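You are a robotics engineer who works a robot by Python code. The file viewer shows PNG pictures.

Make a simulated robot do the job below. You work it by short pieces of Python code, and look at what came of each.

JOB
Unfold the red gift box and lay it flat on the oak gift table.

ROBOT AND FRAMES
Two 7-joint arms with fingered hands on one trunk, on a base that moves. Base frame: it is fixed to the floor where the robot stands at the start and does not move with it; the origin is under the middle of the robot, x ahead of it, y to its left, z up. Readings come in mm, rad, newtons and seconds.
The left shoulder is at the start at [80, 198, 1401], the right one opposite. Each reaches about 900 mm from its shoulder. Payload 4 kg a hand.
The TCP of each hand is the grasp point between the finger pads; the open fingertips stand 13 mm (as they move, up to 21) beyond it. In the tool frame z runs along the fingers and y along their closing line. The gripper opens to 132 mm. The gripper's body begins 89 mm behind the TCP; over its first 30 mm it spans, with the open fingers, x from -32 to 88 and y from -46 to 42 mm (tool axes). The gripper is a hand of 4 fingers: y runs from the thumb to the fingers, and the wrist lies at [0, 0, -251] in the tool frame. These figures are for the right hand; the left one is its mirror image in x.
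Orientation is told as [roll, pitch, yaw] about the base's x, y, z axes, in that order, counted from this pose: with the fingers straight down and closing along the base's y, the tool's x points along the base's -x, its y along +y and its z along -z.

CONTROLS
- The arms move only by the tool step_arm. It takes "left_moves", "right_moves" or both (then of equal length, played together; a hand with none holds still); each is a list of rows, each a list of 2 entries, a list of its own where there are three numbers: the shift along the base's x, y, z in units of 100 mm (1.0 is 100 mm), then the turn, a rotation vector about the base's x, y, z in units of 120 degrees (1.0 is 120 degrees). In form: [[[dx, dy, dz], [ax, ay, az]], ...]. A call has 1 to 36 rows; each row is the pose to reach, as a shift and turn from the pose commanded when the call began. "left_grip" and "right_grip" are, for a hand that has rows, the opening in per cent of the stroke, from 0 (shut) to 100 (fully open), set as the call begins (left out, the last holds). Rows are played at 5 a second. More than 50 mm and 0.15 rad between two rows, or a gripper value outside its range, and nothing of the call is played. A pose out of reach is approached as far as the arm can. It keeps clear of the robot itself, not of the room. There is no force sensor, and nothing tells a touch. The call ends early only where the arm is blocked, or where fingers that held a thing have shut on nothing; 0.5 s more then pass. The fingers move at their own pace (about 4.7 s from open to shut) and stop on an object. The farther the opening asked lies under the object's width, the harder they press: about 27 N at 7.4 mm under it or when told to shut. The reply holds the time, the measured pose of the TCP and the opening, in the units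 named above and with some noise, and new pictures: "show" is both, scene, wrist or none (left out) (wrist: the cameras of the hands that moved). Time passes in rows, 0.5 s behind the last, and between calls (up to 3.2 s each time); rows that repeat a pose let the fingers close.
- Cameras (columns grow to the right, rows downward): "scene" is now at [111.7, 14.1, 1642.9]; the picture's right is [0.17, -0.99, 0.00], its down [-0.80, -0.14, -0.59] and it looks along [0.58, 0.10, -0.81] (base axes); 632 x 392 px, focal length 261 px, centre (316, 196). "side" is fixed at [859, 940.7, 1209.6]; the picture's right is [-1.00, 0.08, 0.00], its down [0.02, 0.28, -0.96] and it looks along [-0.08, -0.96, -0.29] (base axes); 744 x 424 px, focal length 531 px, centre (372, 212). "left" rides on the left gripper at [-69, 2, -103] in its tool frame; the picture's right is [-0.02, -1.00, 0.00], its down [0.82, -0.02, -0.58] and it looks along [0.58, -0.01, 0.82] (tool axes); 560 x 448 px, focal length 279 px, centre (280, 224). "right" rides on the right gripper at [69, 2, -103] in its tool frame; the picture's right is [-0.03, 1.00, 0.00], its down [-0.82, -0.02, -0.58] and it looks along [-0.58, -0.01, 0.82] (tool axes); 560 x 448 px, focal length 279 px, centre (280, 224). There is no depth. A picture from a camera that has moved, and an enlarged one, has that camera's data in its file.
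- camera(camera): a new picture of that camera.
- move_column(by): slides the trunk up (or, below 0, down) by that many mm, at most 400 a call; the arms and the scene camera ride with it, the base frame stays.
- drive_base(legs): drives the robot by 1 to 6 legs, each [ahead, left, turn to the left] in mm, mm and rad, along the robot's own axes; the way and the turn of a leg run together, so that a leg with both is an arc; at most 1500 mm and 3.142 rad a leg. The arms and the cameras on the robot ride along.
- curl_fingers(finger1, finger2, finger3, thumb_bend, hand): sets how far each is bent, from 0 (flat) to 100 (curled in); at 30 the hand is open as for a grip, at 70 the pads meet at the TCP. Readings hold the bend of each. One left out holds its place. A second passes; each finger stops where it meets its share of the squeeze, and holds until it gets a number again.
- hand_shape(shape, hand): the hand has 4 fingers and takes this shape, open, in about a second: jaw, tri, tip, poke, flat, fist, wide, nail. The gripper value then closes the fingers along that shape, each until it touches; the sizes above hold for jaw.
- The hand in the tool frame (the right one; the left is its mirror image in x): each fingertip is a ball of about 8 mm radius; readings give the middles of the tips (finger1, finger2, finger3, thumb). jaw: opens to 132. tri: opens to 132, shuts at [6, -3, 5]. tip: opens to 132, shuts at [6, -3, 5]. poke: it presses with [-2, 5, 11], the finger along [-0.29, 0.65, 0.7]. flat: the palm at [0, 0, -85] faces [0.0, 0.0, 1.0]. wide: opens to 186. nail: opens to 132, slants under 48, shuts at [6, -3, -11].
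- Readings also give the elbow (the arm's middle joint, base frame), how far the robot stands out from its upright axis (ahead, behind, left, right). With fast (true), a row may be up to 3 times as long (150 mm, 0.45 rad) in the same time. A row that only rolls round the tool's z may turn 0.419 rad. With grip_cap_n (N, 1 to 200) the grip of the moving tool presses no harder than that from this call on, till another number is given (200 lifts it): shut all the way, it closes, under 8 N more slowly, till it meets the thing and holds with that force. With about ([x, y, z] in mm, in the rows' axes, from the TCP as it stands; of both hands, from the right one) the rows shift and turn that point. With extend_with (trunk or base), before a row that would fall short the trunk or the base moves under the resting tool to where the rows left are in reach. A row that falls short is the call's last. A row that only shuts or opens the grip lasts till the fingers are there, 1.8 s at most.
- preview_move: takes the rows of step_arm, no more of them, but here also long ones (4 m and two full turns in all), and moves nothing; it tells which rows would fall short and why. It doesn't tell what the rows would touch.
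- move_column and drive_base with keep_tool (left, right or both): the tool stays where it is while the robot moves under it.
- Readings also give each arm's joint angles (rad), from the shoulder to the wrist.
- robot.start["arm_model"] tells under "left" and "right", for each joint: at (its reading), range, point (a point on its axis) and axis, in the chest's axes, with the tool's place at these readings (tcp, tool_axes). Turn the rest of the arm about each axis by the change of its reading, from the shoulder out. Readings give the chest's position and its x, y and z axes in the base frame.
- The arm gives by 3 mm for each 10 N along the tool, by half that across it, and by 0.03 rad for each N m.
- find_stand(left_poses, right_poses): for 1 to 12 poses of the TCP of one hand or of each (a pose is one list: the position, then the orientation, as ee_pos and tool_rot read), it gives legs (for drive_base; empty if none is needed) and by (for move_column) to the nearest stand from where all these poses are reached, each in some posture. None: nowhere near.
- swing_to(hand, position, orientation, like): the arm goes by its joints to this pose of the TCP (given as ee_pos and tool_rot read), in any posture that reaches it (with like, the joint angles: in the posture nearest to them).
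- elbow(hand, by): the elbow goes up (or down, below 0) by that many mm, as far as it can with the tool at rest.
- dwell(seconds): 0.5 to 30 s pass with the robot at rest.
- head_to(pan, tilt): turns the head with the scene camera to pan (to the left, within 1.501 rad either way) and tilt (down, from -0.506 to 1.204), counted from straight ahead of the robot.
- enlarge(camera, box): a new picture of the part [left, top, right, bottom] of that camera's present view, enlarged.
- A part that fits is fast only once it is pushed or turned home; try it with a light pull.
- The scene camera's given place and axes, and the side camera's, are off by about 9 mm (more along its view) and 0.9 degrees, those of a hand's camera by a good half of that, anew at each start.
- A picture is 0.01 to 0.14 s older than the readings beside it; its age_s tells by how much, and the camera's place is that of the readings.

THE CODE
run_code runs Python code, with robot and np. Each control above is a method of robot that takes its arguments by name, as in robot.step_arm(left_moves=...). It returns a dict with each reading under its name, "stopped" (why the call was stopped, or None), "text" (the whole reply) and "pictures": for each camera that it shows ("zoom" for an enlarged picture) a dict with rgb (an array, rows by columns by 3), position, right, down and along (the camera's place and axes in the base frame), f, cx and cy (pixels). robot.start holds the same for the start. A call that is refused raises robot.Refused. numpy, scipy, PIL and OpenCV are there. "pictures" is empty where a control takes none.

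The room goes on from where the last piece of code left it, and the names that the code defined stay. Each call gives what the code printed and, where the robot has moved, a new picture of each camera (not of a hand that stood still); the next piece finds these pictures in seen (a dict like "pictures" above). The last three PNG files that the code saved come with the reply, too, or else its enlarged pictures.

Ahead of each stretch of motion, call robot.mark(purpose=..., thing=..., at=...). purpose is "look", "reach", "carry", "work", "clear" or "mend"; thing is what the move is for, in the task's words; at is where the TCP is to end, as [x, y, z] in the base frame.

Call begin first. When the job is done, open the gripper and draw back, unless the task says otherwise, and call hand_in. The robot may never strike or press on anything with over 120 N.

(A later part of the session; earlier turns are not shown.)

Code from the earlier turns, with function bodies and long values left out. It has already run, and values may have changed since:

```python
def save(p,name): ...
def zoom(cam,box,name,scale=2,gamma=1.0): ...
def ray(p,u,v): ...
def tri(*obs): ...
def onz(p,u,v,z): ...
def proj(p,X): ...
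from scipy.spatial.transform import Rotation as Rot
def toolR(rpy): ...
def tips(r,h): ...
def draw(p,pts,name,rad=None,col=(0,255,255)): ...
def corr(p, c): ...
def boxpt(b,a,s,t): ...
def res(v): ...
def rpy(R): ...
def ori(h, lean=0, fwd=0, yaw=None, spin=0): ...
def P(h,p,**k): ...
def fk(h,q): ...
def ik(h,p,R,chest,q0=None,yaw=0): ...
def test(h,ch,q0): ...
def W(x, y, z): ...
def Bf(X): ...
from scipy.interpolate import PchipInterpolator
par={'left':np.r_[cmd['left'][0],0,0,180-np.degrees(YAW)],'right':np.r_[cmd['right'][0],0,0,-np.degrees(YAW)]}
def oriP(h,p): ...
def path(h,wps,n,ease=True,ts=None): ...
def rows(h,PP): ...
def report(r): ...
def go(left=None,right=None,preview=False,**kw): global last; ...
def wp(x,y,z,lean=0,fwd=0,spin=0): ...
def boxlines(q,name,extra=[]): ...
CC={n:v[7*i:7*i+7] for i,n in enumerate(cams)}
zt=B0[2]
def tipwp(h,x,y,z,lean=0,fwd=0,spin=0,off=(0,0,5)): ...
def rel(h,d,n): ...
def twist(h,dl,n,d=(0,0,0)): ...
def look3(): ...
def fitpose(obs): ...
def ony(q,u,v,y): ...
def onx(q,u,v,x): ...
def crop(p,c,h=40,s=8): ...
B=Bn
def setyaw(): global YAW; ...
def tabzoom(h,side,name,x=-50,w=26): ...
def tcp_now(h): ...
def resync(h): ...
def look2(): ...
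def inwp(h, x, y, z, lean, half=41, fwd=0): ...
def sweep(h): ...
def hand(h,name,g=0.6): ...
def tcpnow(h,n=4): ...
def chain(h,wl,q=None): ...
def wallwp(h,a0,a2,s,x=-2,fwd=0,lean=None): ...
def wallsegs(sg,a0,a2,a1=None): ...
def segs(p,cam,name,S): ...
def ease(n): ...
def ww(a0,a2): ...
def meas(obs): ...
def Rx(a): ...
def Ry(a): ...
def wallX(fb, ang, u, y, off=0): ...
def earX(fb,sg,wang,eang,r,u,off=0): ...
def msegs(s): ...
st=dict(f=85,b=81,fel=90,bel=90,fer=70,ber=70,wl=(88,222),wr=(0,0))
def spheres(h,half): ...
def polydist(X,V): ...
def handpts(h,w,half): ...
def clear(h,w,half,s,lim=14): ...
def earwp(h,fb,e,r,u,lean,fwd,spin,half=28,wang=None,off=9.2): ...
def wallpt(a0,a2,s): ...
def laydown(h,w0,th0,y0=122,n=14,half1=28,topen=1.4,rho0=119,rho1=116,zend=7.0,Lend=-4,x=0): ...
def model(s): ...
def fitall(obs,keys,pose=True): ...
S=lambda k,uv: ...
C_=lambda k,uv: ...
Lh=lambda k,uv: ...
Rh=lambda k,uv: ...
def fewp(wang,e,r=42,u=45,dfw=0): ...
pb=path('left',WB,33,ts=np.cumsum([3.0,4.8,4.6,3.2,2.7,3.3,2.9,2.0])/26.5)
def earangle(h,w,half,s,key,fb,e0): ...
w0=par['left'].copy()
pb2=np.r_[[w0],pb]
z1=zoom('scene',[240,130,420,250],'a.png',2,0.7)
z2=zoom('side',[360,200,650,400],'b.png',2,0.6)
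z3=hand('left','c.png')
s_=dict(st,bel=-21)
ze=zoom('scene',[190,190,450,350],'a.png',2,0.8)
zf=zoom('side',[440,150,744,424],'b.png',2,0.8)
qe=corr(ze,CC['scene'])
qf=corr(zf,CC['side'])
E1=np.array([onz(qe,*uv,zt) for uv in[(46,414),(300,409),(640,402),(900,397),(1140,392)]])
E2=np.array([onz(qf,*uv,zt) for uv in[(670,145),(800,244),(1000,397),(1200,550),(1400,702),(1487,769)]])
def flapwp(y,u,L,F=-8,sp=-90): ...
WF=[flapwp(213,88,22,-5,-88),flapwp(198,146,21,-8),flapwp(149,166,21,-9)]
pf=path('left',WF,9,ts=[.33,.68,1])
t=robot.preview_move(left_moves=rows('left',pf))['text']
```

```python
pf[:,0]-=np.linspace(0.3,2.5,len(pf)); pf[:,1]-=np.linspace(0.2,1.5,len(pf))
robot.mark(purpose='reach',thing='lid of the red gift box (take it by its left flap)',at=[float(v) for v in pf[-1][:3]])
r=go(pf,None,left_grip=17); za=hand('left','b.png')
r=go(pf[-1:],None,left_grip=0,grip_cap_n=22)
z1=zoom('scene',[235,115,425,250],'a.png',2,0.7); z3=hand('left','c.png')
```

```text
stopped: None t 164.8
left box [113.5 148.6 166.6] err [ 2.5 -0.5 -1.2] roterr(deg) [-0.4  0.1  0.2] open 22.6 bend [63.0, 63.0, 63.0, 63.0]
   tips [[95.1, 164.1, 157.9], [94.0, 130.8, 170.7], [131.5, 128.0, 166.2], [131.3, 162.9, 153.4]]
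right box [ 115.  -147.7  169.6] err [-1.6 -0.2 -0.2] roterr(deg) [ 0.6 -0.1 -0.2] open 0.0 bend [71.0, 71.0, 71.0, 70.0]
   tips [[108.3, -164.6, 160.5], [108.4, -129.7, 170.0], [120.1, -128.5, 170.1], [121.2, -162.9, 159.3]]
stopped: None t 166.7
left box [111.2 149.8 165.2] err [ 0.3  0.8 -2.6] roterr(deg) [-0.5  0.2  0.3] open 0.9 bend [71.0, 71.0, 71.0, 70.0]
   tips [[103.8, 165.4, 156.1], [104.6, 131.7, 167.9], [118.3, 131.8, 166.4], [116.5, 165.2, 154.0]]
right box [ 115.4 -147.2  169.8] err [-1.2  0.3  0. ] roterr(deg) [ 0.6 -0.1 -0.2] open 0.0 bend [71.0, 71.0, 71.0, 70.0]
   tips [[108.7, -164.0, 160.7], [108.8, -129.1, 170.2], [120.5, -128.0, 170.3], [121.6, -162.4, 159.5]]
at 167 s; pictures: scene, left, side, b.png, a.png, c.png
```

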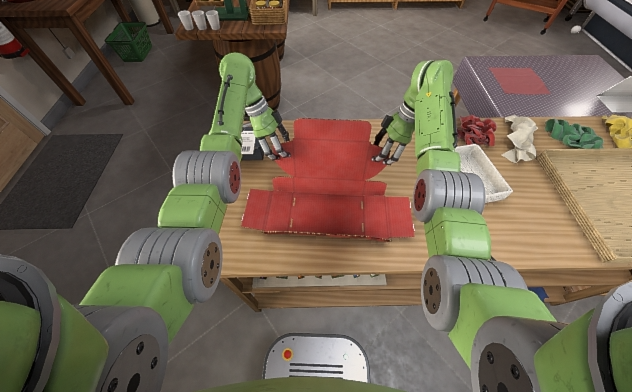

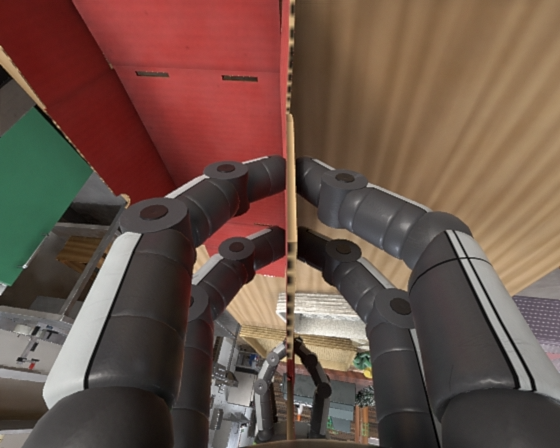

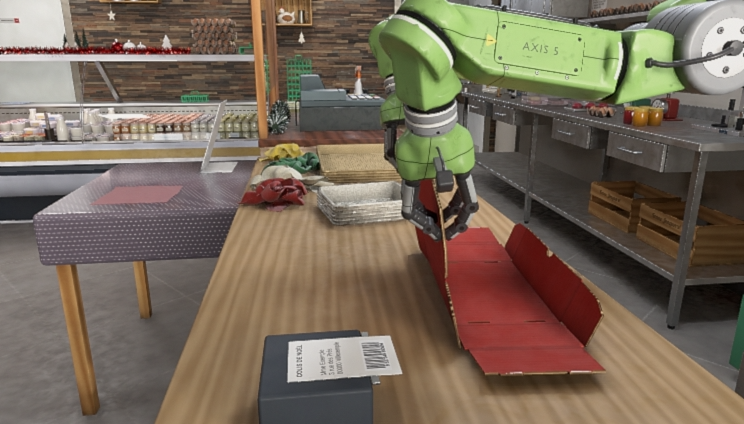

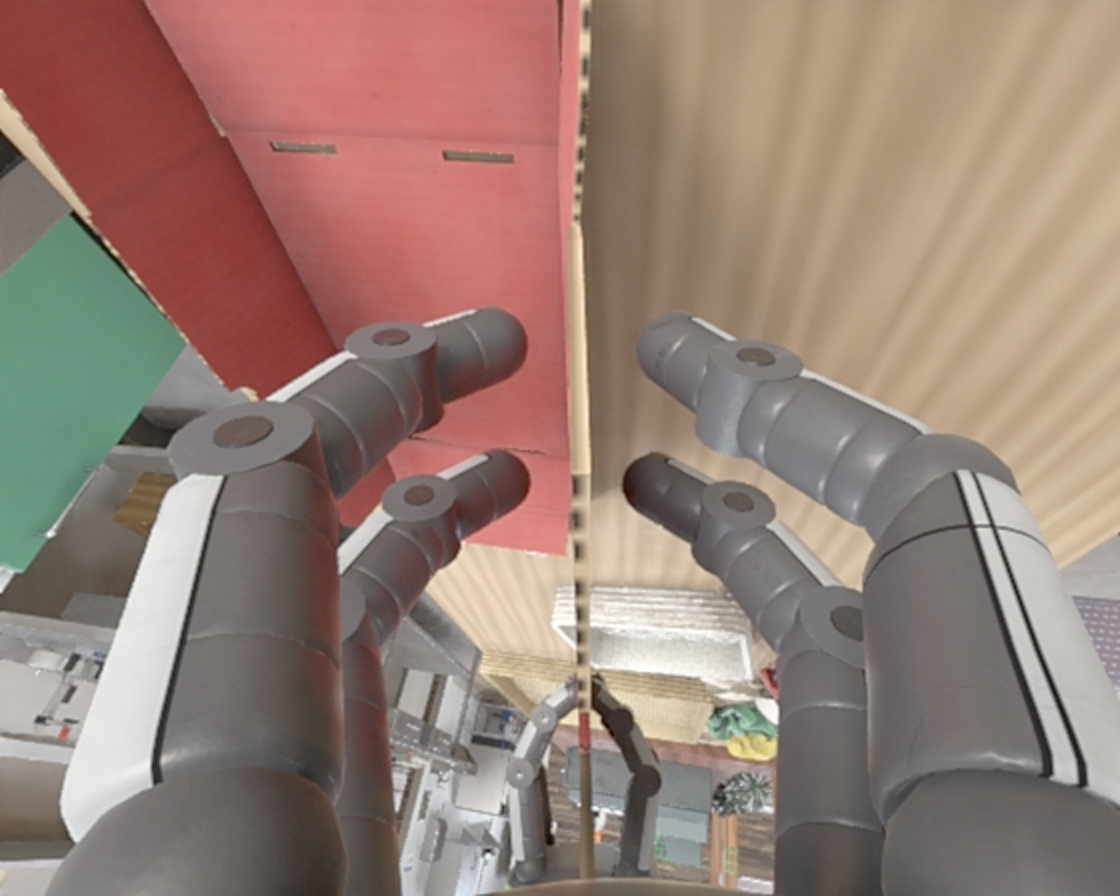

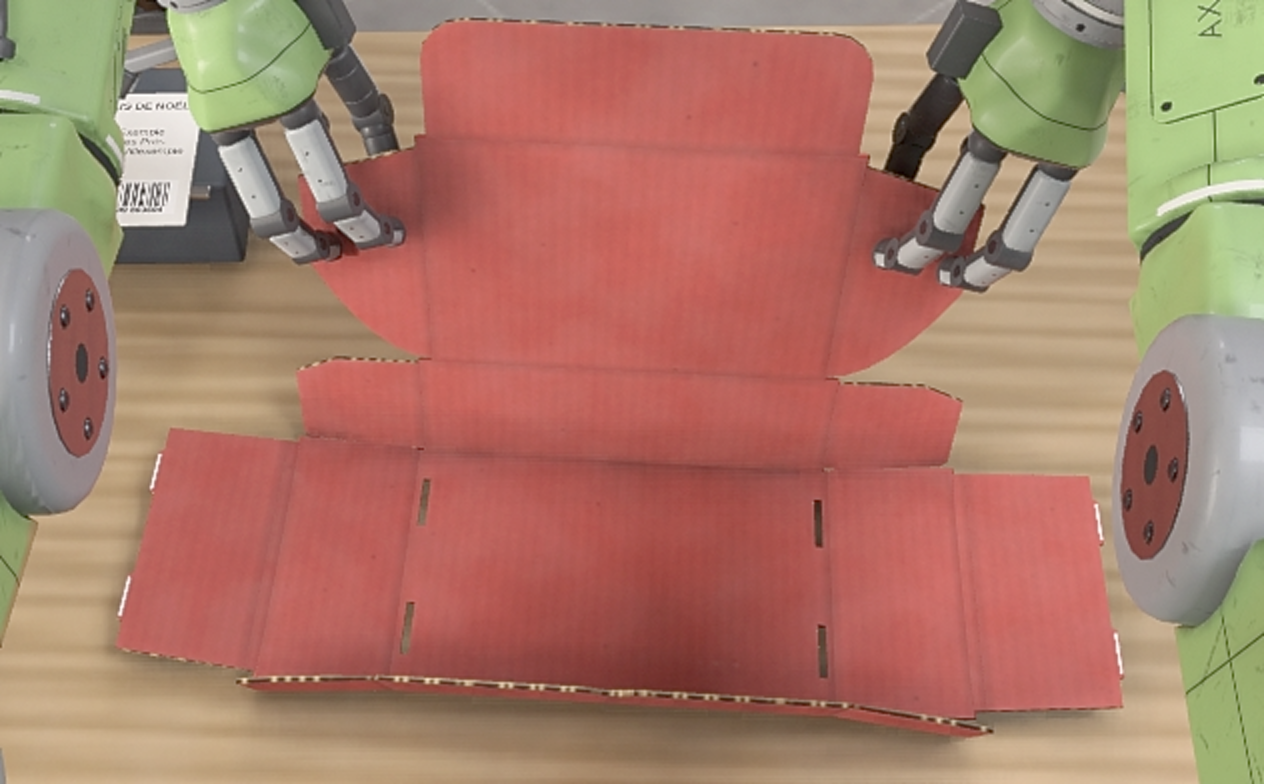

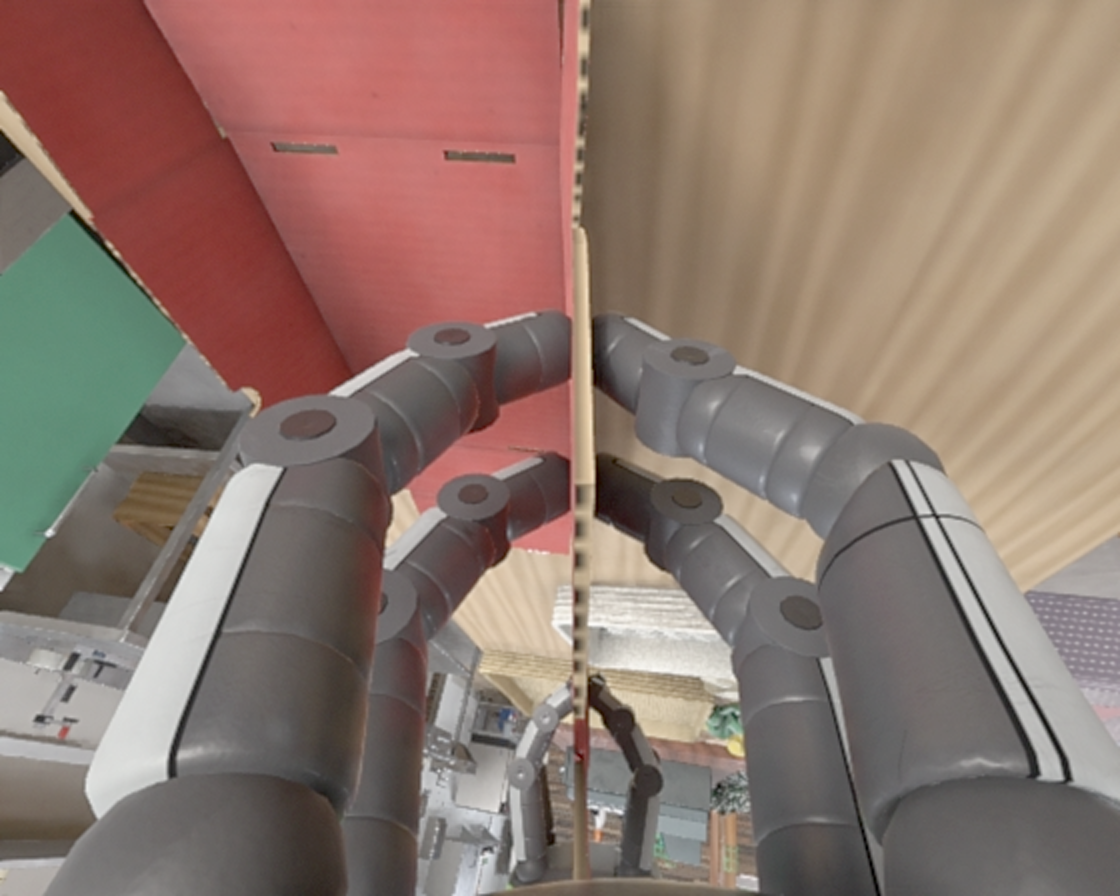

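```python
w0=par['right'].copy()
pr=path('right',[wp(114,-160,170,17,-7,92),wp(104,-225,150,14,-5,92),wp(40,-245,90,6,-1,91),wp(2,-238,36,0,0,90),wp(0,-236,11.5,0,0,90)],16,ts=[.14,.38,.63,.85,1])
for i,w in enumerate(pr): print(Bf(w[:3]),w[3:],clear('right',w,min(28,9+2.8*(i+1)),st,16))
pl0=par['left'].copy()
pl=np.r_[np.repeat(pl0[None],8,0),rel('left',[0,12.5,1.5,4.4],8)]
t=robot.preview_move(left_moves=rows('left',pl),right_moves=rows('right',pr))['text']; print(t[:100])
if t.startswith('every'):
    robot.mark(purpose='work',thing='right side wall of the red gift box (press it flat)',at=[float(v) for v in pr[-1][:3]])
    r=go(pl,pr,right_grip=30)
    z1=zoom('scene',[235,115,425,250],'a.png',2,0.7); z2=zoom('side',[360,200,650,400],'b.png',2,0.6); z4=hand('right','c.png')
```

```text
[ 116.1 -149.3  169.9] [16.8 -7.  92.7] back:outR 10, flapr:inF -2
[ 115.2 -153.5  170. ] [17.  -7.  92.2] back:outR 14, flapr:inF 2
[ 114.  -160.1  170. ] [17. -7. 92.] flapr:inF 6
[ 112.5 -174.2  168.1] [16.7 -6.8 92. ] flapr:outR 9
[ 110.4 -197.1  162.5] [15.9 -6.2 92. ] flapr:outR 10
[ 106.6 -219.   154.3] [14.6 -5.4 92. ] 
[  98.  -229.7  143.4] [13.1 -4.4 92. ] 
[  77.3 -237.8  125.1] [10.5 -3.  91.7] 
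[  53.  -243.4  103.5] [ 7.7 -1.6 91.2] 
[  34.7 -245.    83.8] [ 5.2 -0.8 90.9] 
[  18.5 -242.8   64.7] [ 2.6 -0.4 90.5] 
[   6.3 -239.7   47.5] [ 0.6 -0.1 90.1] ir:outF 10
[   1.8 -237.8   34.3] [ 0.  0. 90.] ir:outF -3
[   0.7 -236.9   24.4] [ 0.  0. 90.] sr:outR 12, ir:outF -9, table:outR 11
[   0.2 -236.3   16.9] [ 0.  0. 90.] sr:outR 10, ir:outF -8, table:outR 4
[  -0.  -236.    11.5] [ 0.  0. 90.] or:outR 16, sr:outR 10, ir:outF -10, table:outR -2
every row is in reach
left fingertips at the last pose, as now bent (base frame): [[703.0, 293.0, 98
stopped: None t 171.0
left box [112.5 161.7 169.1] err [ 1.5  0.1 -0.2] roterr(deg) [ 0.3  0.4 -0.3] open 1.0 bend [71.0, 71.0, 71.0, 70.0]
   tips [[105.2, 176.8, 159.1], [105.7, 143.8, 172.9], [119.3, 143.7, 171.3], [116.9, 177.6, 156.9]]
right box [  -1.3 -235.3   15.4] err [-1.3  0.7  3.9] roterr(deg) [-0.2  0.   0.1] open 40.4 bend [58.0, 58.0, 58.0, 58.0]
   tips [[-29.7, -253.5, 10.9], [-29.7, -217.1, 10.6], [26.1, -217.2, 10.6], [26.9, -253.1, 11.3]]
at 171 s; pictures: scene, right, left, side, a.png, b.png, c.png
```

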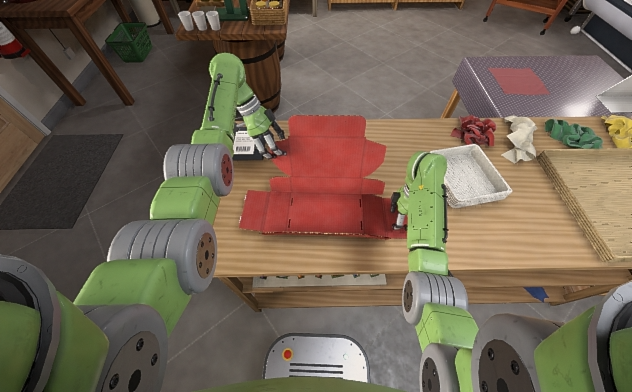

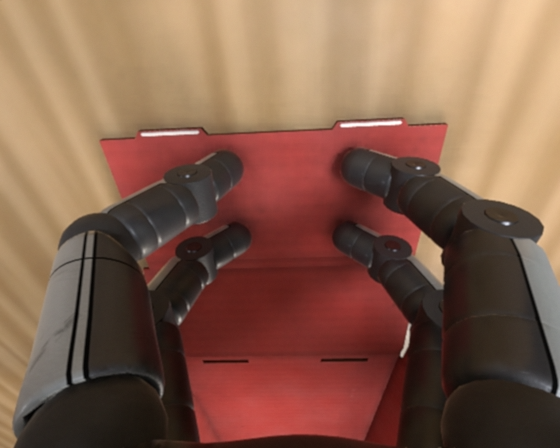

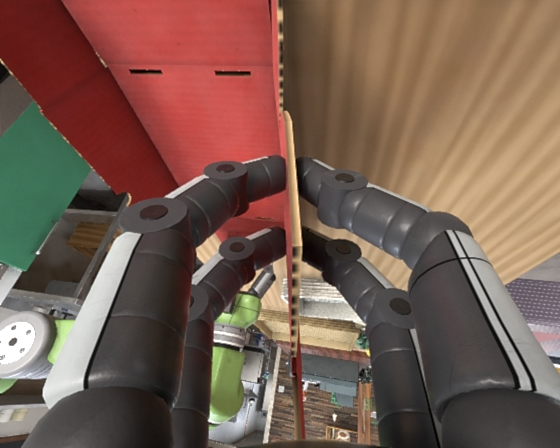

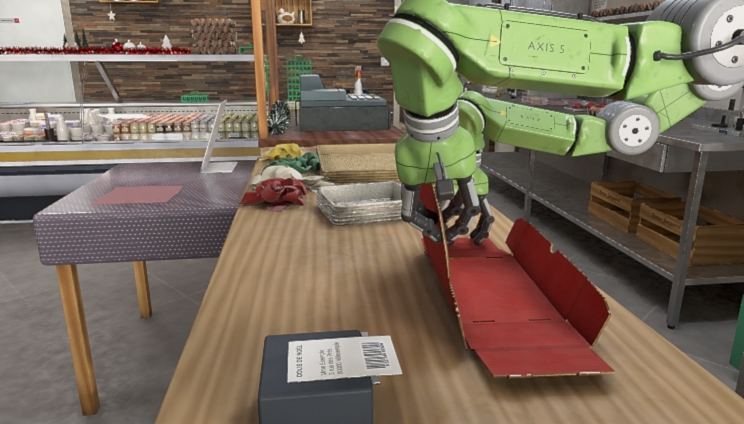

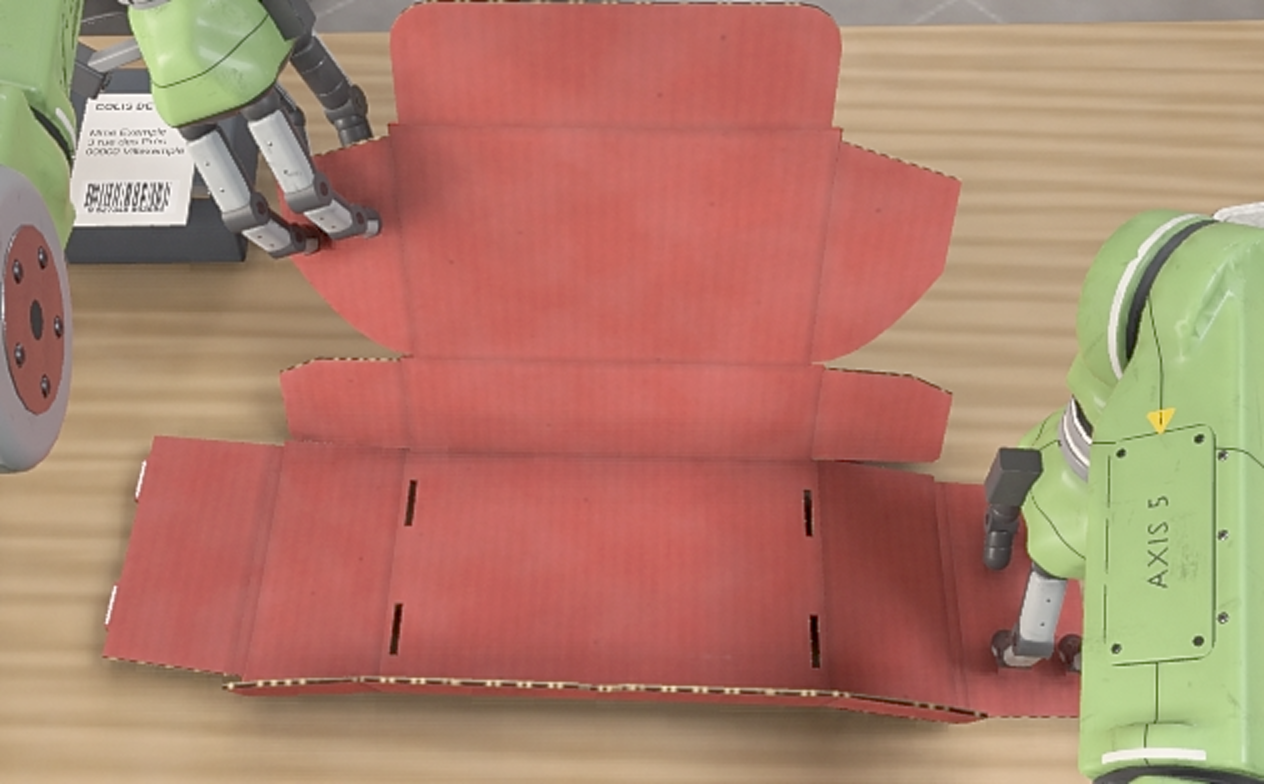

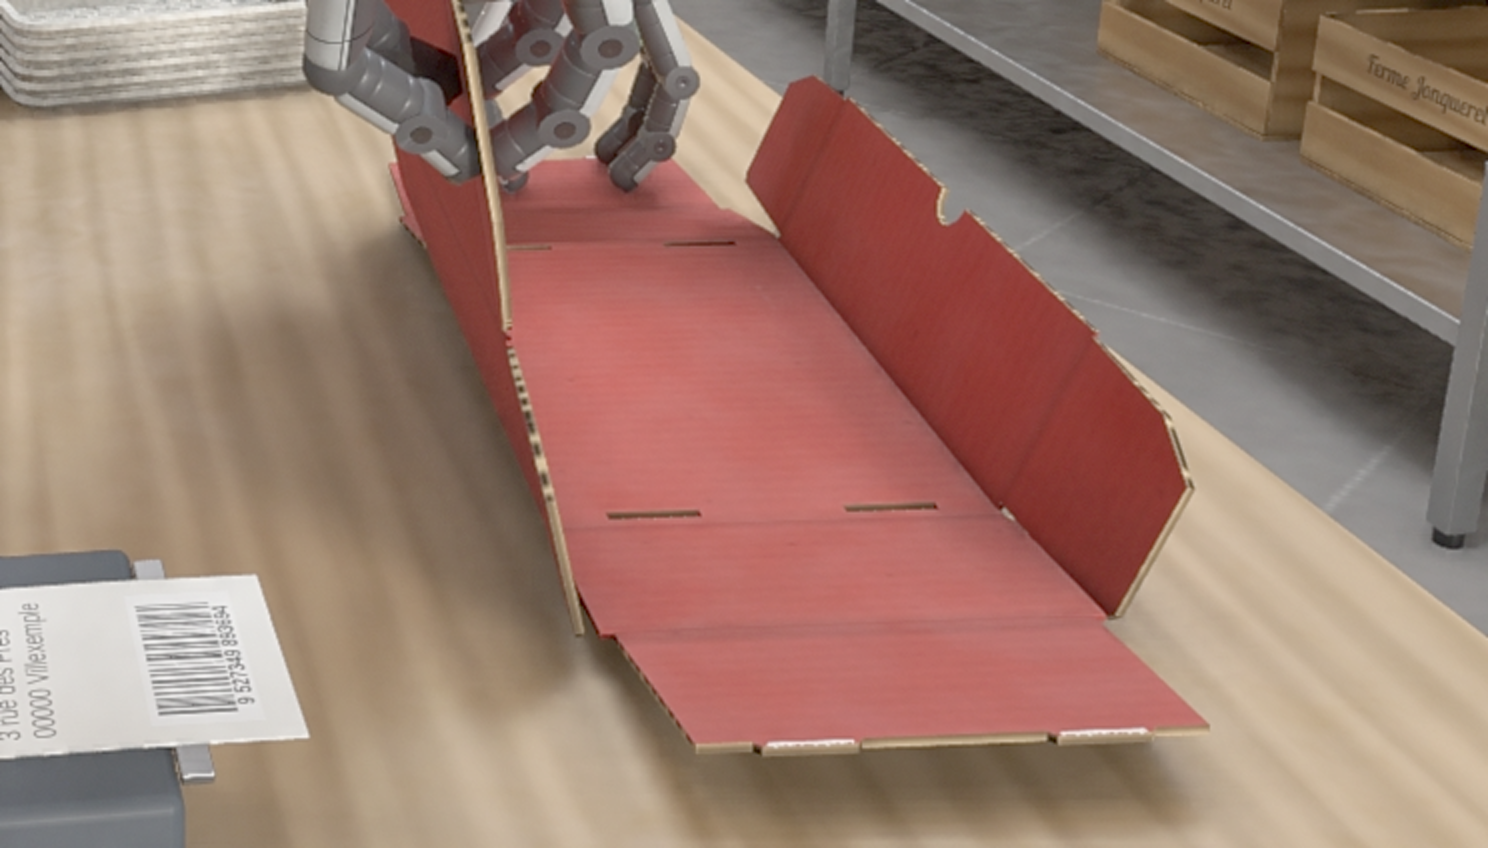

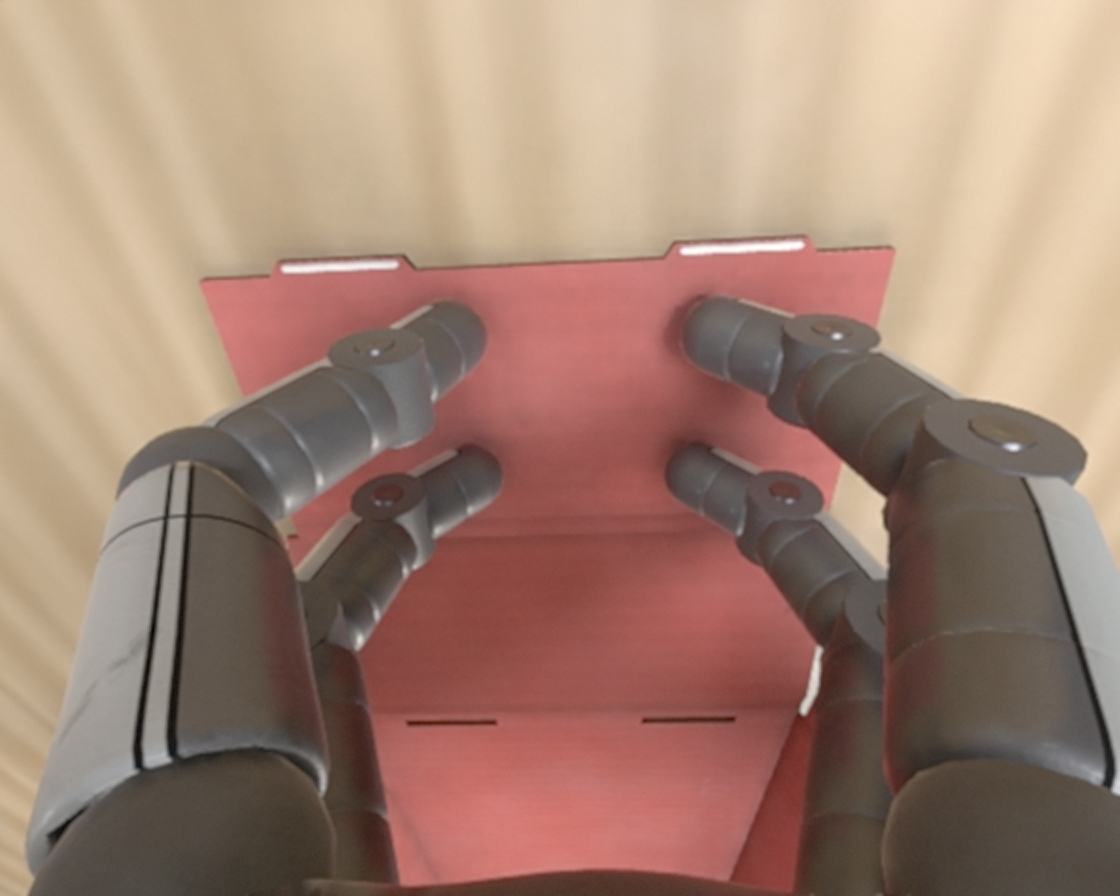

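```python
q=corr(z1,CC['scene']); q2=corr(z2,CC['side']); q4=corr(z4,CC['right'])
SL={}
for nm,o in[('RF',[(q,816,667),(q2,735,243),(q4,736,719)]),('RF2',[(q,814,615),(q2,665,244),(q4,642,720)]),('RB2',[(q,809,537),(q2,551,248),(q4,496,722)]),('RB',[(q,807,490),(q4,407,723)]),('LF',[(q,395,654),(q2,937,506)]),('LF2',[(q,399,603),(q2,845,509)]),('LB2',[(q,409,526),(q2,700,513)]),('LB',[(q,413,480),(q2,607,516)])]:
    X,e=tri(*o); SL[nm]=X; print(nm,Bf(X),e)
Lc=np.mean([SL[k] for k in SL if k[0]=='L'],0); Rc=np.mean([SL[k] for k in SL if k[0]=='R'],0)
print((Lc+Rc)/2, -np.degrees(np.arctan2(Lc[0]-Rc[0],Lc[1]-Rc[1])), np.linalg.norm(Lc-Rc))
```

```text
RF [ -56.1 -112.4   14.8] [0.6, 0.7, 0.5]
RF2 [ -23.9 -111.7   14.9] [0.5, 0.6, 0.4]
RB2 [  27.5 -109.9   14.4] [0.7, 0.6, 0.6]
RB [  59.9 -108.9   13.6] [0.3, 0.3]
LF [-62.8 120.5   7.4] [0.3, 0.3]
LF2 [-30.3 122.4   7.5] [0.2, 0.2]
LB2 [ 20.8 123.4   7.6] [0.1, 0.1]
LB [ 53.2 125.1   7.7] [0.4, 0.4]
[589.4 128.2 833.1] -1.1378187506037991 233.74897755051435
at 171 s; pictures: none, as the robot has not moved
```

```python
B[[0,1,3]]=[589.4,128.8,np.radians(-1.14)]; setyaw()
print(Bf(par['left'][:3]),par['left'][3:],Bf(par['right'][:3]),par['right'][3:])
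def xf(w,dx,dy,dyaw):
    w=np.array(w,float); c=np.r_[B[:2],0]; w[:3]=c+Rot.from_euler('z',dyaw,degrees=True).as_matrix()@(w[:3]-c)+[dx,dy,0]; w[5]+=dyaw; return w
ml=Bf(par['left'][:3]+oriP('left',par['left'])@[0,0,4.5]); U=np.hypot(ml[0]-79,ml[2]-5.6); print(ml,U)
n=13; us=ease(n)
def lidwp(b_,L,F): return tipwp('left',*wallX(1,b_,U,148.5),L,F,-90,off=(0,0,4.5))
lp=path('left',[lidwp(75,22,-12),lidwp(68,21.5,-17),lidwp(60,21.5,-22)],n,ts=[.33,.66,1])
D=np.array([471-589.4,0,4.04])
pl=np.array([xf(w,*(D*u)) for w,u in zip(lp,us)]); pr=np.array([xf(par['right'],*(D*u)) for u in us]); pr[:,2]-=np.minimum(1,us*5)*1.0
for a,b_ in zip(pl,pr): print(a,b_)
t=robot.preview_move(left_moves=rows('left',pl),right_moves=rows('right',pr))['text']; print(t[:300])
```

```text
[116.8 151.6 169.4] [ 25.4  -9.  -91.6] [  -5.4 -242.6   11.5] [ 0.   0.  88.4]
[116.1 149.7 165.3] 163.97802013879743
[703.  278.2 990.6  24.7  -9.3 -91.1] [ 574.2 -113.6  833.3    0.     0.    88.6]
[695.7 278.3 989.6  23.9  -9.8 -90.4] [ 568.  -113.7  833.     0.     0.    88.8]
[687.6 278.6 988.3  23.  -10.5 -89.7] [ 560.6 -113.7  832.7    0.     0.    89.1]
[678.8 279.  986.9  22.3 -11.3 -89. ] [ 552.2 -113.8  832.6    0.     0.    89.5]
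[669.6 279.6 985.2  21.9 -12.3 -88.6] [ 543.  -113.8  832.6    0.     0.    89.8]
[662.  280.4 983.5  21.7 -13.7 -88.2] [ 533.4 -113.8  832.6    0.     0.    90.2]
[656.  281.4 981.7  21.6 -15.2 -87.8] [ 523.6 -113.8  832.6    0.     0.    90.6]
[650.1 282.4 979.7  21.5 -16.7 -87.4] [ 514.  -113.8  832.6    0.     0.    91. ]
[643.9 283.4 977.4  21.5 -18.1 -87. ] [ 504.9 -113.8  832.6    0.     0.    91.3]
[638.2 284.4 975.1  21.5 -19.3 -86.7] [ 496.5 -113.8  832.6    0.     0.    91.7]
[633.3 285.4 972.8  21.5 -20.4 -86.4] [ 489.1 -113.8  832.6    0.     0.    92. ]
[629.1 286.2 970.8  21.5 -21.3 -86.2] [ 482.8 -113.8  832.6    0.     0.    92.2]
[625.9 286.9 969.1  21.5 -22.  -86. ] [ 477.9 -113.7  832.6    0.     0.    92.4]
every row is in reach
left fingertips at the last pose, as now bent (base frame): [[618.0, 303.0, 962.0], [620.0, 269.0, 973.0], [632.0, 268.0, 968.0], [629.0, 303.0, 957.0]]
right fingertips at the last pose, as now bent (base frame): [[449.0, -133.0, 827.0], [448.0, -97.0, 827.0], [503.0, -96.0, 8
at 171 s; pictures: scene, side
```

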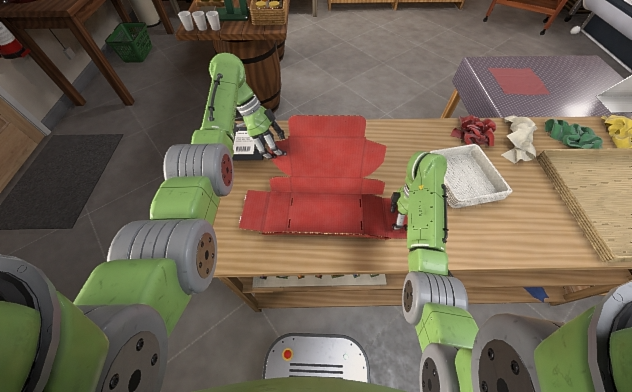

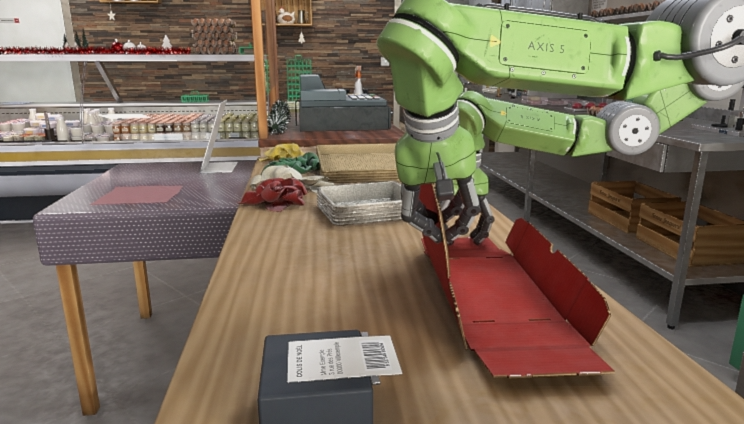

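```python
def conv(h,tilt,L,sp):
    s=1 if h=='left' else -1
    a=(Rot.from_euler('y',tilt,degrees=True)*Rot.from_euler('x',-s*L,degrees=True)*Rot.from_euler('z',sp,degrees=True)).as_euler('XYZ',degrees=True)
    return -s*a[0],-a[1],a[2]
def lidwp(b_,L,tl): return tipwp('left',*wallX(1,b_,U,148.5),*conv('left',tl,L,-92),off=(0,0,4.5))
lp=path('left',[lidwp(75,22,12),lidwp(68,21.5,18),lidwp(60,21.5,24)],n,ts=[.33,.66,1])
pl=np.array([xf(w,*(D*u)) for w,u in zip(lp,us)]); print(pl[[0,4,-1]])
t=robot.preview_move(left_moves=rows('left',pl),right_moves=rows('right',pr))['text']; print(t[:100])
if t.startswith('every'):
    robot.mark(purpose='carry',thing='red gift box (slide its front crease to the edge of the oak gift table)',at=[float(v) for v in pr[-1][:3]])
    r=go(pl,pr)
    B[[0,3]]=[471,np.radians(2.9)]; setyaw(); st.update(b=60,wr=(0,0),wl=(4,9),f=66,fer=-3)
    z1=zoom('scene',[210,140,440,300],'a.png',2,0.7); z2=zoom('side',[440,190,744,400],'b.png',2,0.6); z4=hand('right','c.png')
    segs(z1,'scene','a.png',msegs(st)); segs(z2,'side','b.png',msegs(st)); segs(z4,'right','c.png',msegs(st))
```

```text
[[703.  278.2 990.6  24.7  -9.1 -90.7]
 [669.5 279.6 985.2  22.4 -11.4 -85.8]
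 [625.9 287.  969.1  23.3 -22.2 -78.7]]
every row is in reach
left fingertips at the last pose, as now bent (base frame): [[616.0, 302.0, 96
stopped: None t 174.2
left box [ 34.9 159.6 149.3] err [1.6 0.7 2.3] roterr(deg) [-0.6  0.2  0.2] open 1.0 bend [71.0, 71.0, 71.0, 70.0]
   tips [[24.0, 174.5, 143.0], [30.9, 140.9, 155.0], [43.4, 142.3, 148.0], [36.0, 175.3, 137.8]]
right box [-107.  -244.5   14.7] err [-0.3  0.2  4.2] roterr(deg) [-0.1 -0.3 -0.3] open 40.4 bend [58.0, 58.0, 57.0, 58.0]
   tips [[-135.2, -263.4, 9.4], [-136.8, -227.3, 9.3], [-78.9, -225.1, 9.4], [-78.1, -261.3, 10.7]]
at 174 s; pictures: scene, right, left, side, a.png, b.png, c.png
```

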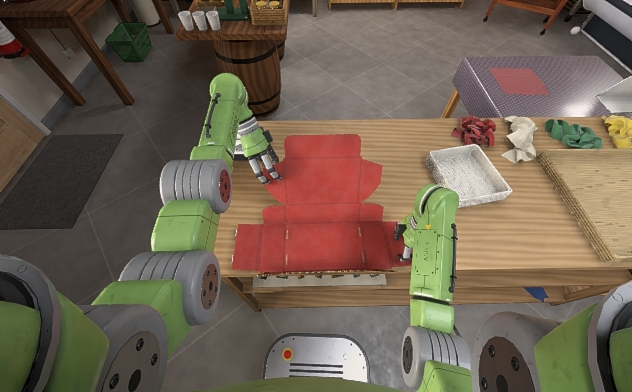

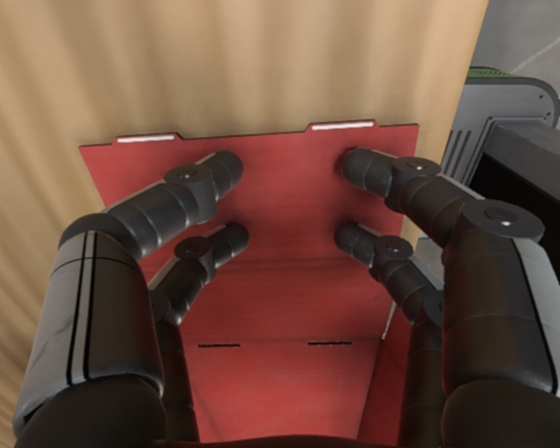

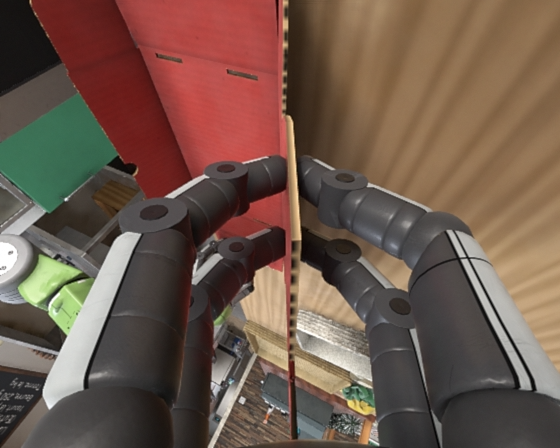

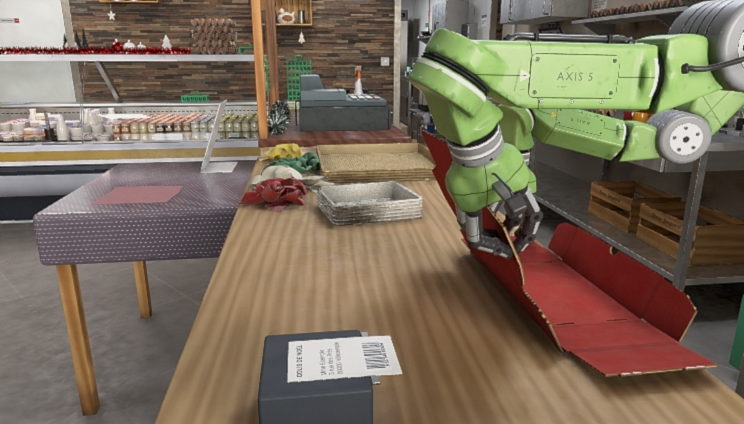

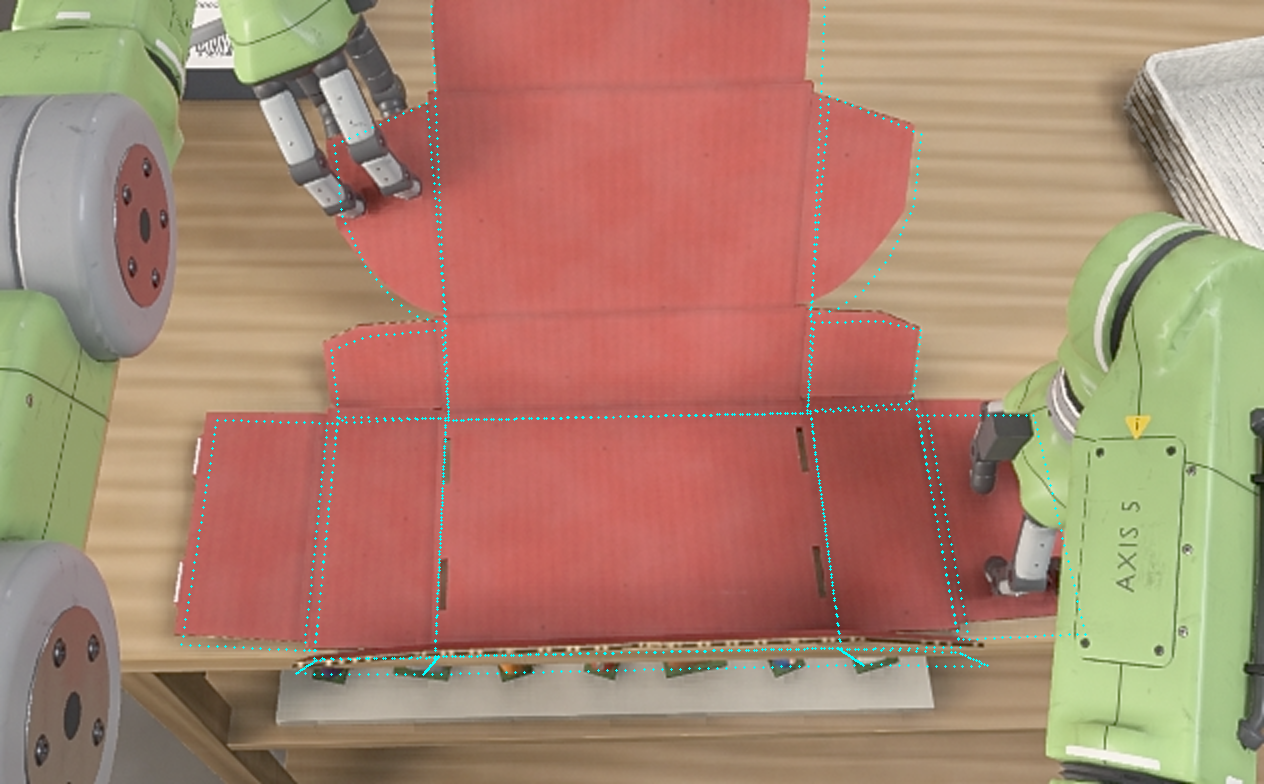

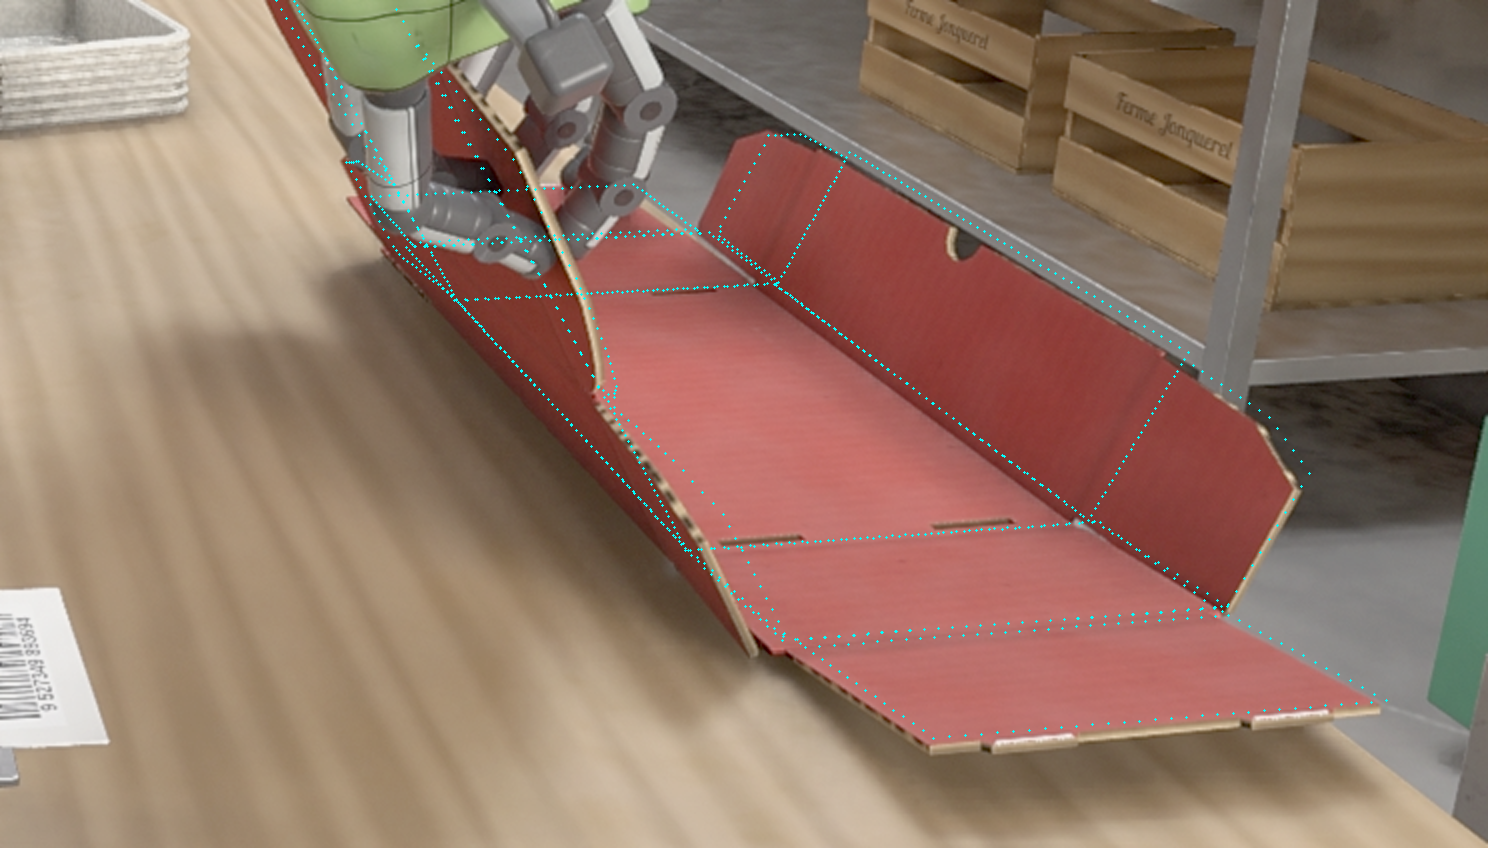

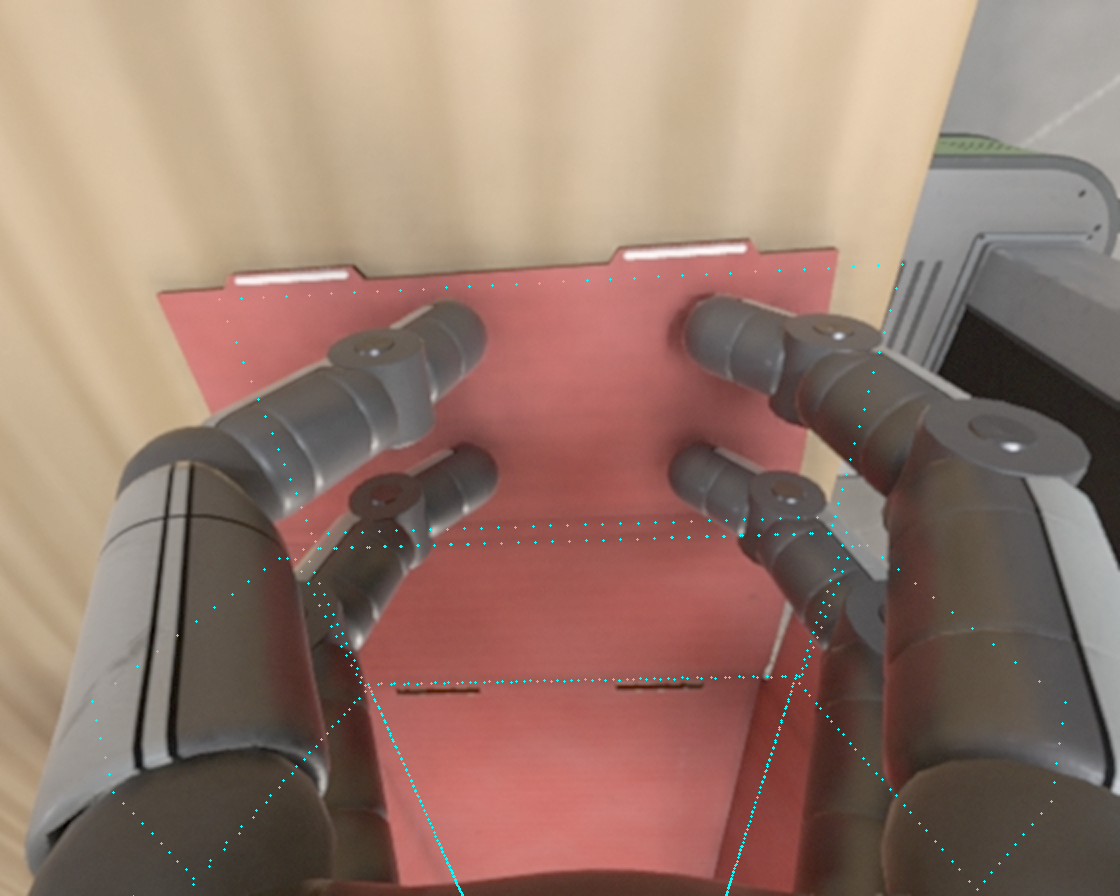

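```python
q=corr(z1,CC['scene']); q2=corr(z2,CC['side']); q4=corr(z4,CC['right'])
SL={}
for nm,o in[('RF',[(q,822,597),(q2,718,290),(q4,703,686)]),('RF2',[(q,816,546),(q2,652,293),(q4,617,687)]),('RB2',[(q,805,471),(q4,480,691)]),('RB',[(q,799,427),(q4,398,691)]),('LF',[(q,442,609),(q2,1014,520)]),('LF2',[(q,444,558),(q2,932,527)]),('LB2',[(q,446,481),(q2,803,537)]),('LB',[(q,447,437),(q2,720,544)])]:
    X,e=tri(*o); SL[nm]=X; print(nm,Bf(X),e)
Lc=np.mean([SL[k] for k in SL if k[0]=='L'],0); Rc=np.mean([SL[k] for k in SL if k[0]=='R'],0)
B[:2]=((Lc+Rc)/2)[:2]; B[3]=-np.arctan2(Lc[0]-Rc[0],Lc[1]-Rc[1]); setyaw(); print(B[:2],np.degrees(B[3]))
print('edge',[Bf(onz(q4,*uv,zt-2)) for uv in[(977,0),(886,300),(835,500)]],[Bf(onz(q2,*uv,zt-1)) for uv in[(1335,725),(1480,838),(665,215)]])
st['b']=61.5
X,Rr,N=handpts('left',par['left'],9.2); i=N.index('outR'); print(X[i], Bf(par['left'][:3]),par['left'][3:])
a=np.radians(st['b']); print('u',(X[i]-[79,0,1.15])@[np.cos(a),0,np.sin(a)],'off',(X[i]-[79,0,1.15])@[-np.sin(a),0,np.cos(a)])
f=PchipInterpolator([0,.3,.65,.88,1],[[61.5,171,132,*par['left'][3:]],[48,178,142,29,-17,-62],[24,186,154,37,-9,-32],[9,188,162,39,-3,-14],[7.6,188,184,38,-1,-8]])
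n=17; pl=[]; prev=par['left']
def lidangle(w,half):
    X,Rr,N=handpts('left',w,half); sel=np.array([k.startswith('out') for k in N])
    for b_ in np.arange(70,-1,-.5):
        V=model(dict(st,b=b_))['flapl']
        if (polydist(X[sel],V)-Rr[sel]-1.15).min()<0: return b_
    return 0
for i,u in enumerate(ease(n)):
    b_,uu,y,L,F,sp=f(u); half=9.2+18.8*min(1,(0.2*(i+1)+0.05)/1.4)
    w=tipwp('left',*wallX(1,b_,uu,y,-9.2),L,F,sp,off=(18,-half,5)); pl.append(w); la=lidangle(w,half)
    print(Bf(w[:3]),w[3:],round(b_,1),la,round(np.linalg.norm(Rot.from_matrix(oriP('left',w)@oriP('left',prev).T).as_rotvec()),3),clear('left',w,half,dict(st,b=la),16)); prev=w
pl=np.array(pl)
t=robot.preview_move(left_moves=rows('left',pl))['text']; print(t[:300])
```

```text
RF [ -47.  -115.2    1.3] [0.8, 1.0, 1.0]
RF2 [ -14.6 -115.6    1.4] [0.8, 0.9, 0.8]
RB2 [  37.5 -114.1    0. ] [0.3, 0.3]
RB [  69.6 -113.9   -0.7] [0.2, 0.2]
LF [-50.3 118.5   2.4] [0.2, 0.2]
LF2 [-17.6 118.8   1.9] [0.2, 0.2]
LB2 [ 34.  119.9   2.4] [0.3, 0.3]
LB [ 65.9 120.4   2. ] [0.0, 0.0]
[480.6 131.6] 3.715999710687094
edge [array([ -89.4, -315.3,   -2. ]), array([ -87.8, -262.7,   -2. ]), array([ -88.8, -203.9,   -2. ])] [array([-80. , 251.5,  -1. ]), array([-78.4, 309.7,  -1. ]), array([ -85.6, -229.3,   -1. ])]
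[163.5 126.6 145.5] [155.1 145.6 147. ] [ 23.3 -22.2 -83.5]
u 167.21565550586155 off -5.3962735830161375
[160.1 151.8 148.7] [ 24.  -21.7 -81.2] 60.2 60.0 0.04 back:outR 11, flapl:outR -1
[161.6 152.5 148. ] [ 24.7 -21.  -78.2] 58.5 58.0 0.05 back:outR 12, flapl:outR -2
[164.1 153.  146.6] [ 25.7 -20.1 -74.6] 56.4 56.5 0.06 back:outR 14, flapl:outF -0
[167.8 153.1 144.2] [ 26.8 -19.1 -70.5] 53.7 54.0 0.071 flapl:outF -1
[172.7 152.8 140.7] [ 28.  -17.9 -65.8] 50.6 51.5 0.081 flapl:outF -1
[178.8 151.9 135.9] [ 29.4 -16.6 -60.5] 47.0 48.5 0.09 flapl:outF -1
[187.3 150.7 128.6] [ 31.1 -15.1 -54.6] 42.5 44.5 0.103 flapl:outF -0
[198.5 150.  117.9] [ 33.1 -13.5 -48.2] 37.4 39.5 0.112 flapl:outF -0
[209.5 149.3 105.4] [ 34.9 -11.7 -41.7] 32.0 34.0 0.116 flapl:outF -1
[219.2 148.7  92. ] [ 36.4 -10.  -35.3] 26.7 28.5 0.113 flapl:outF -1
[227.1 148.2  78.4] [ 37.4  -8.2 -29.4] 21.8 23.5 0.106 flapl:outF -1
[234.2 147.2  62.8] [ 38.2  -6.3 -23.7] 16.4 18.0 0.104 back:inR 15, flapl:outF -1
[239.1 146.9  49.2] [ 38.8  -4.6 -18.7] 11.8 13.0 0.093 back:inR 16, flapl:outR -1
[241.8 147.8  41.4] [ 39.   -3.2 -14.7] 9.2 10.5 0.074 back:inR 15, flapl:outR -1, table:outF 10
[243.3 152.   38.7] [ 38.9  -2.2 -11.7] 8.3 9.0 0.054 flapl:outF -1, table:outF 8
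[244.3 159.8  37.1] [38.5 -1.5 -9.6] 7.8 7.5 0.041 flapl:outR -1, table:outF 6
[244.9 167.4  36.7] [38. -1. -8.] 7.6 6.0 0.03 flapl:outR -0, table:outF 6
every row is in reach
left fingertips at the last pose, as now bent (base frame): [[697.0, 308.0, 858.0], [733.0, 306.0, 860.0], [734.0, 316.0, 852.0], [698.0, 318.0, 850.0]]
at 174 s; pictures: scene, side
```

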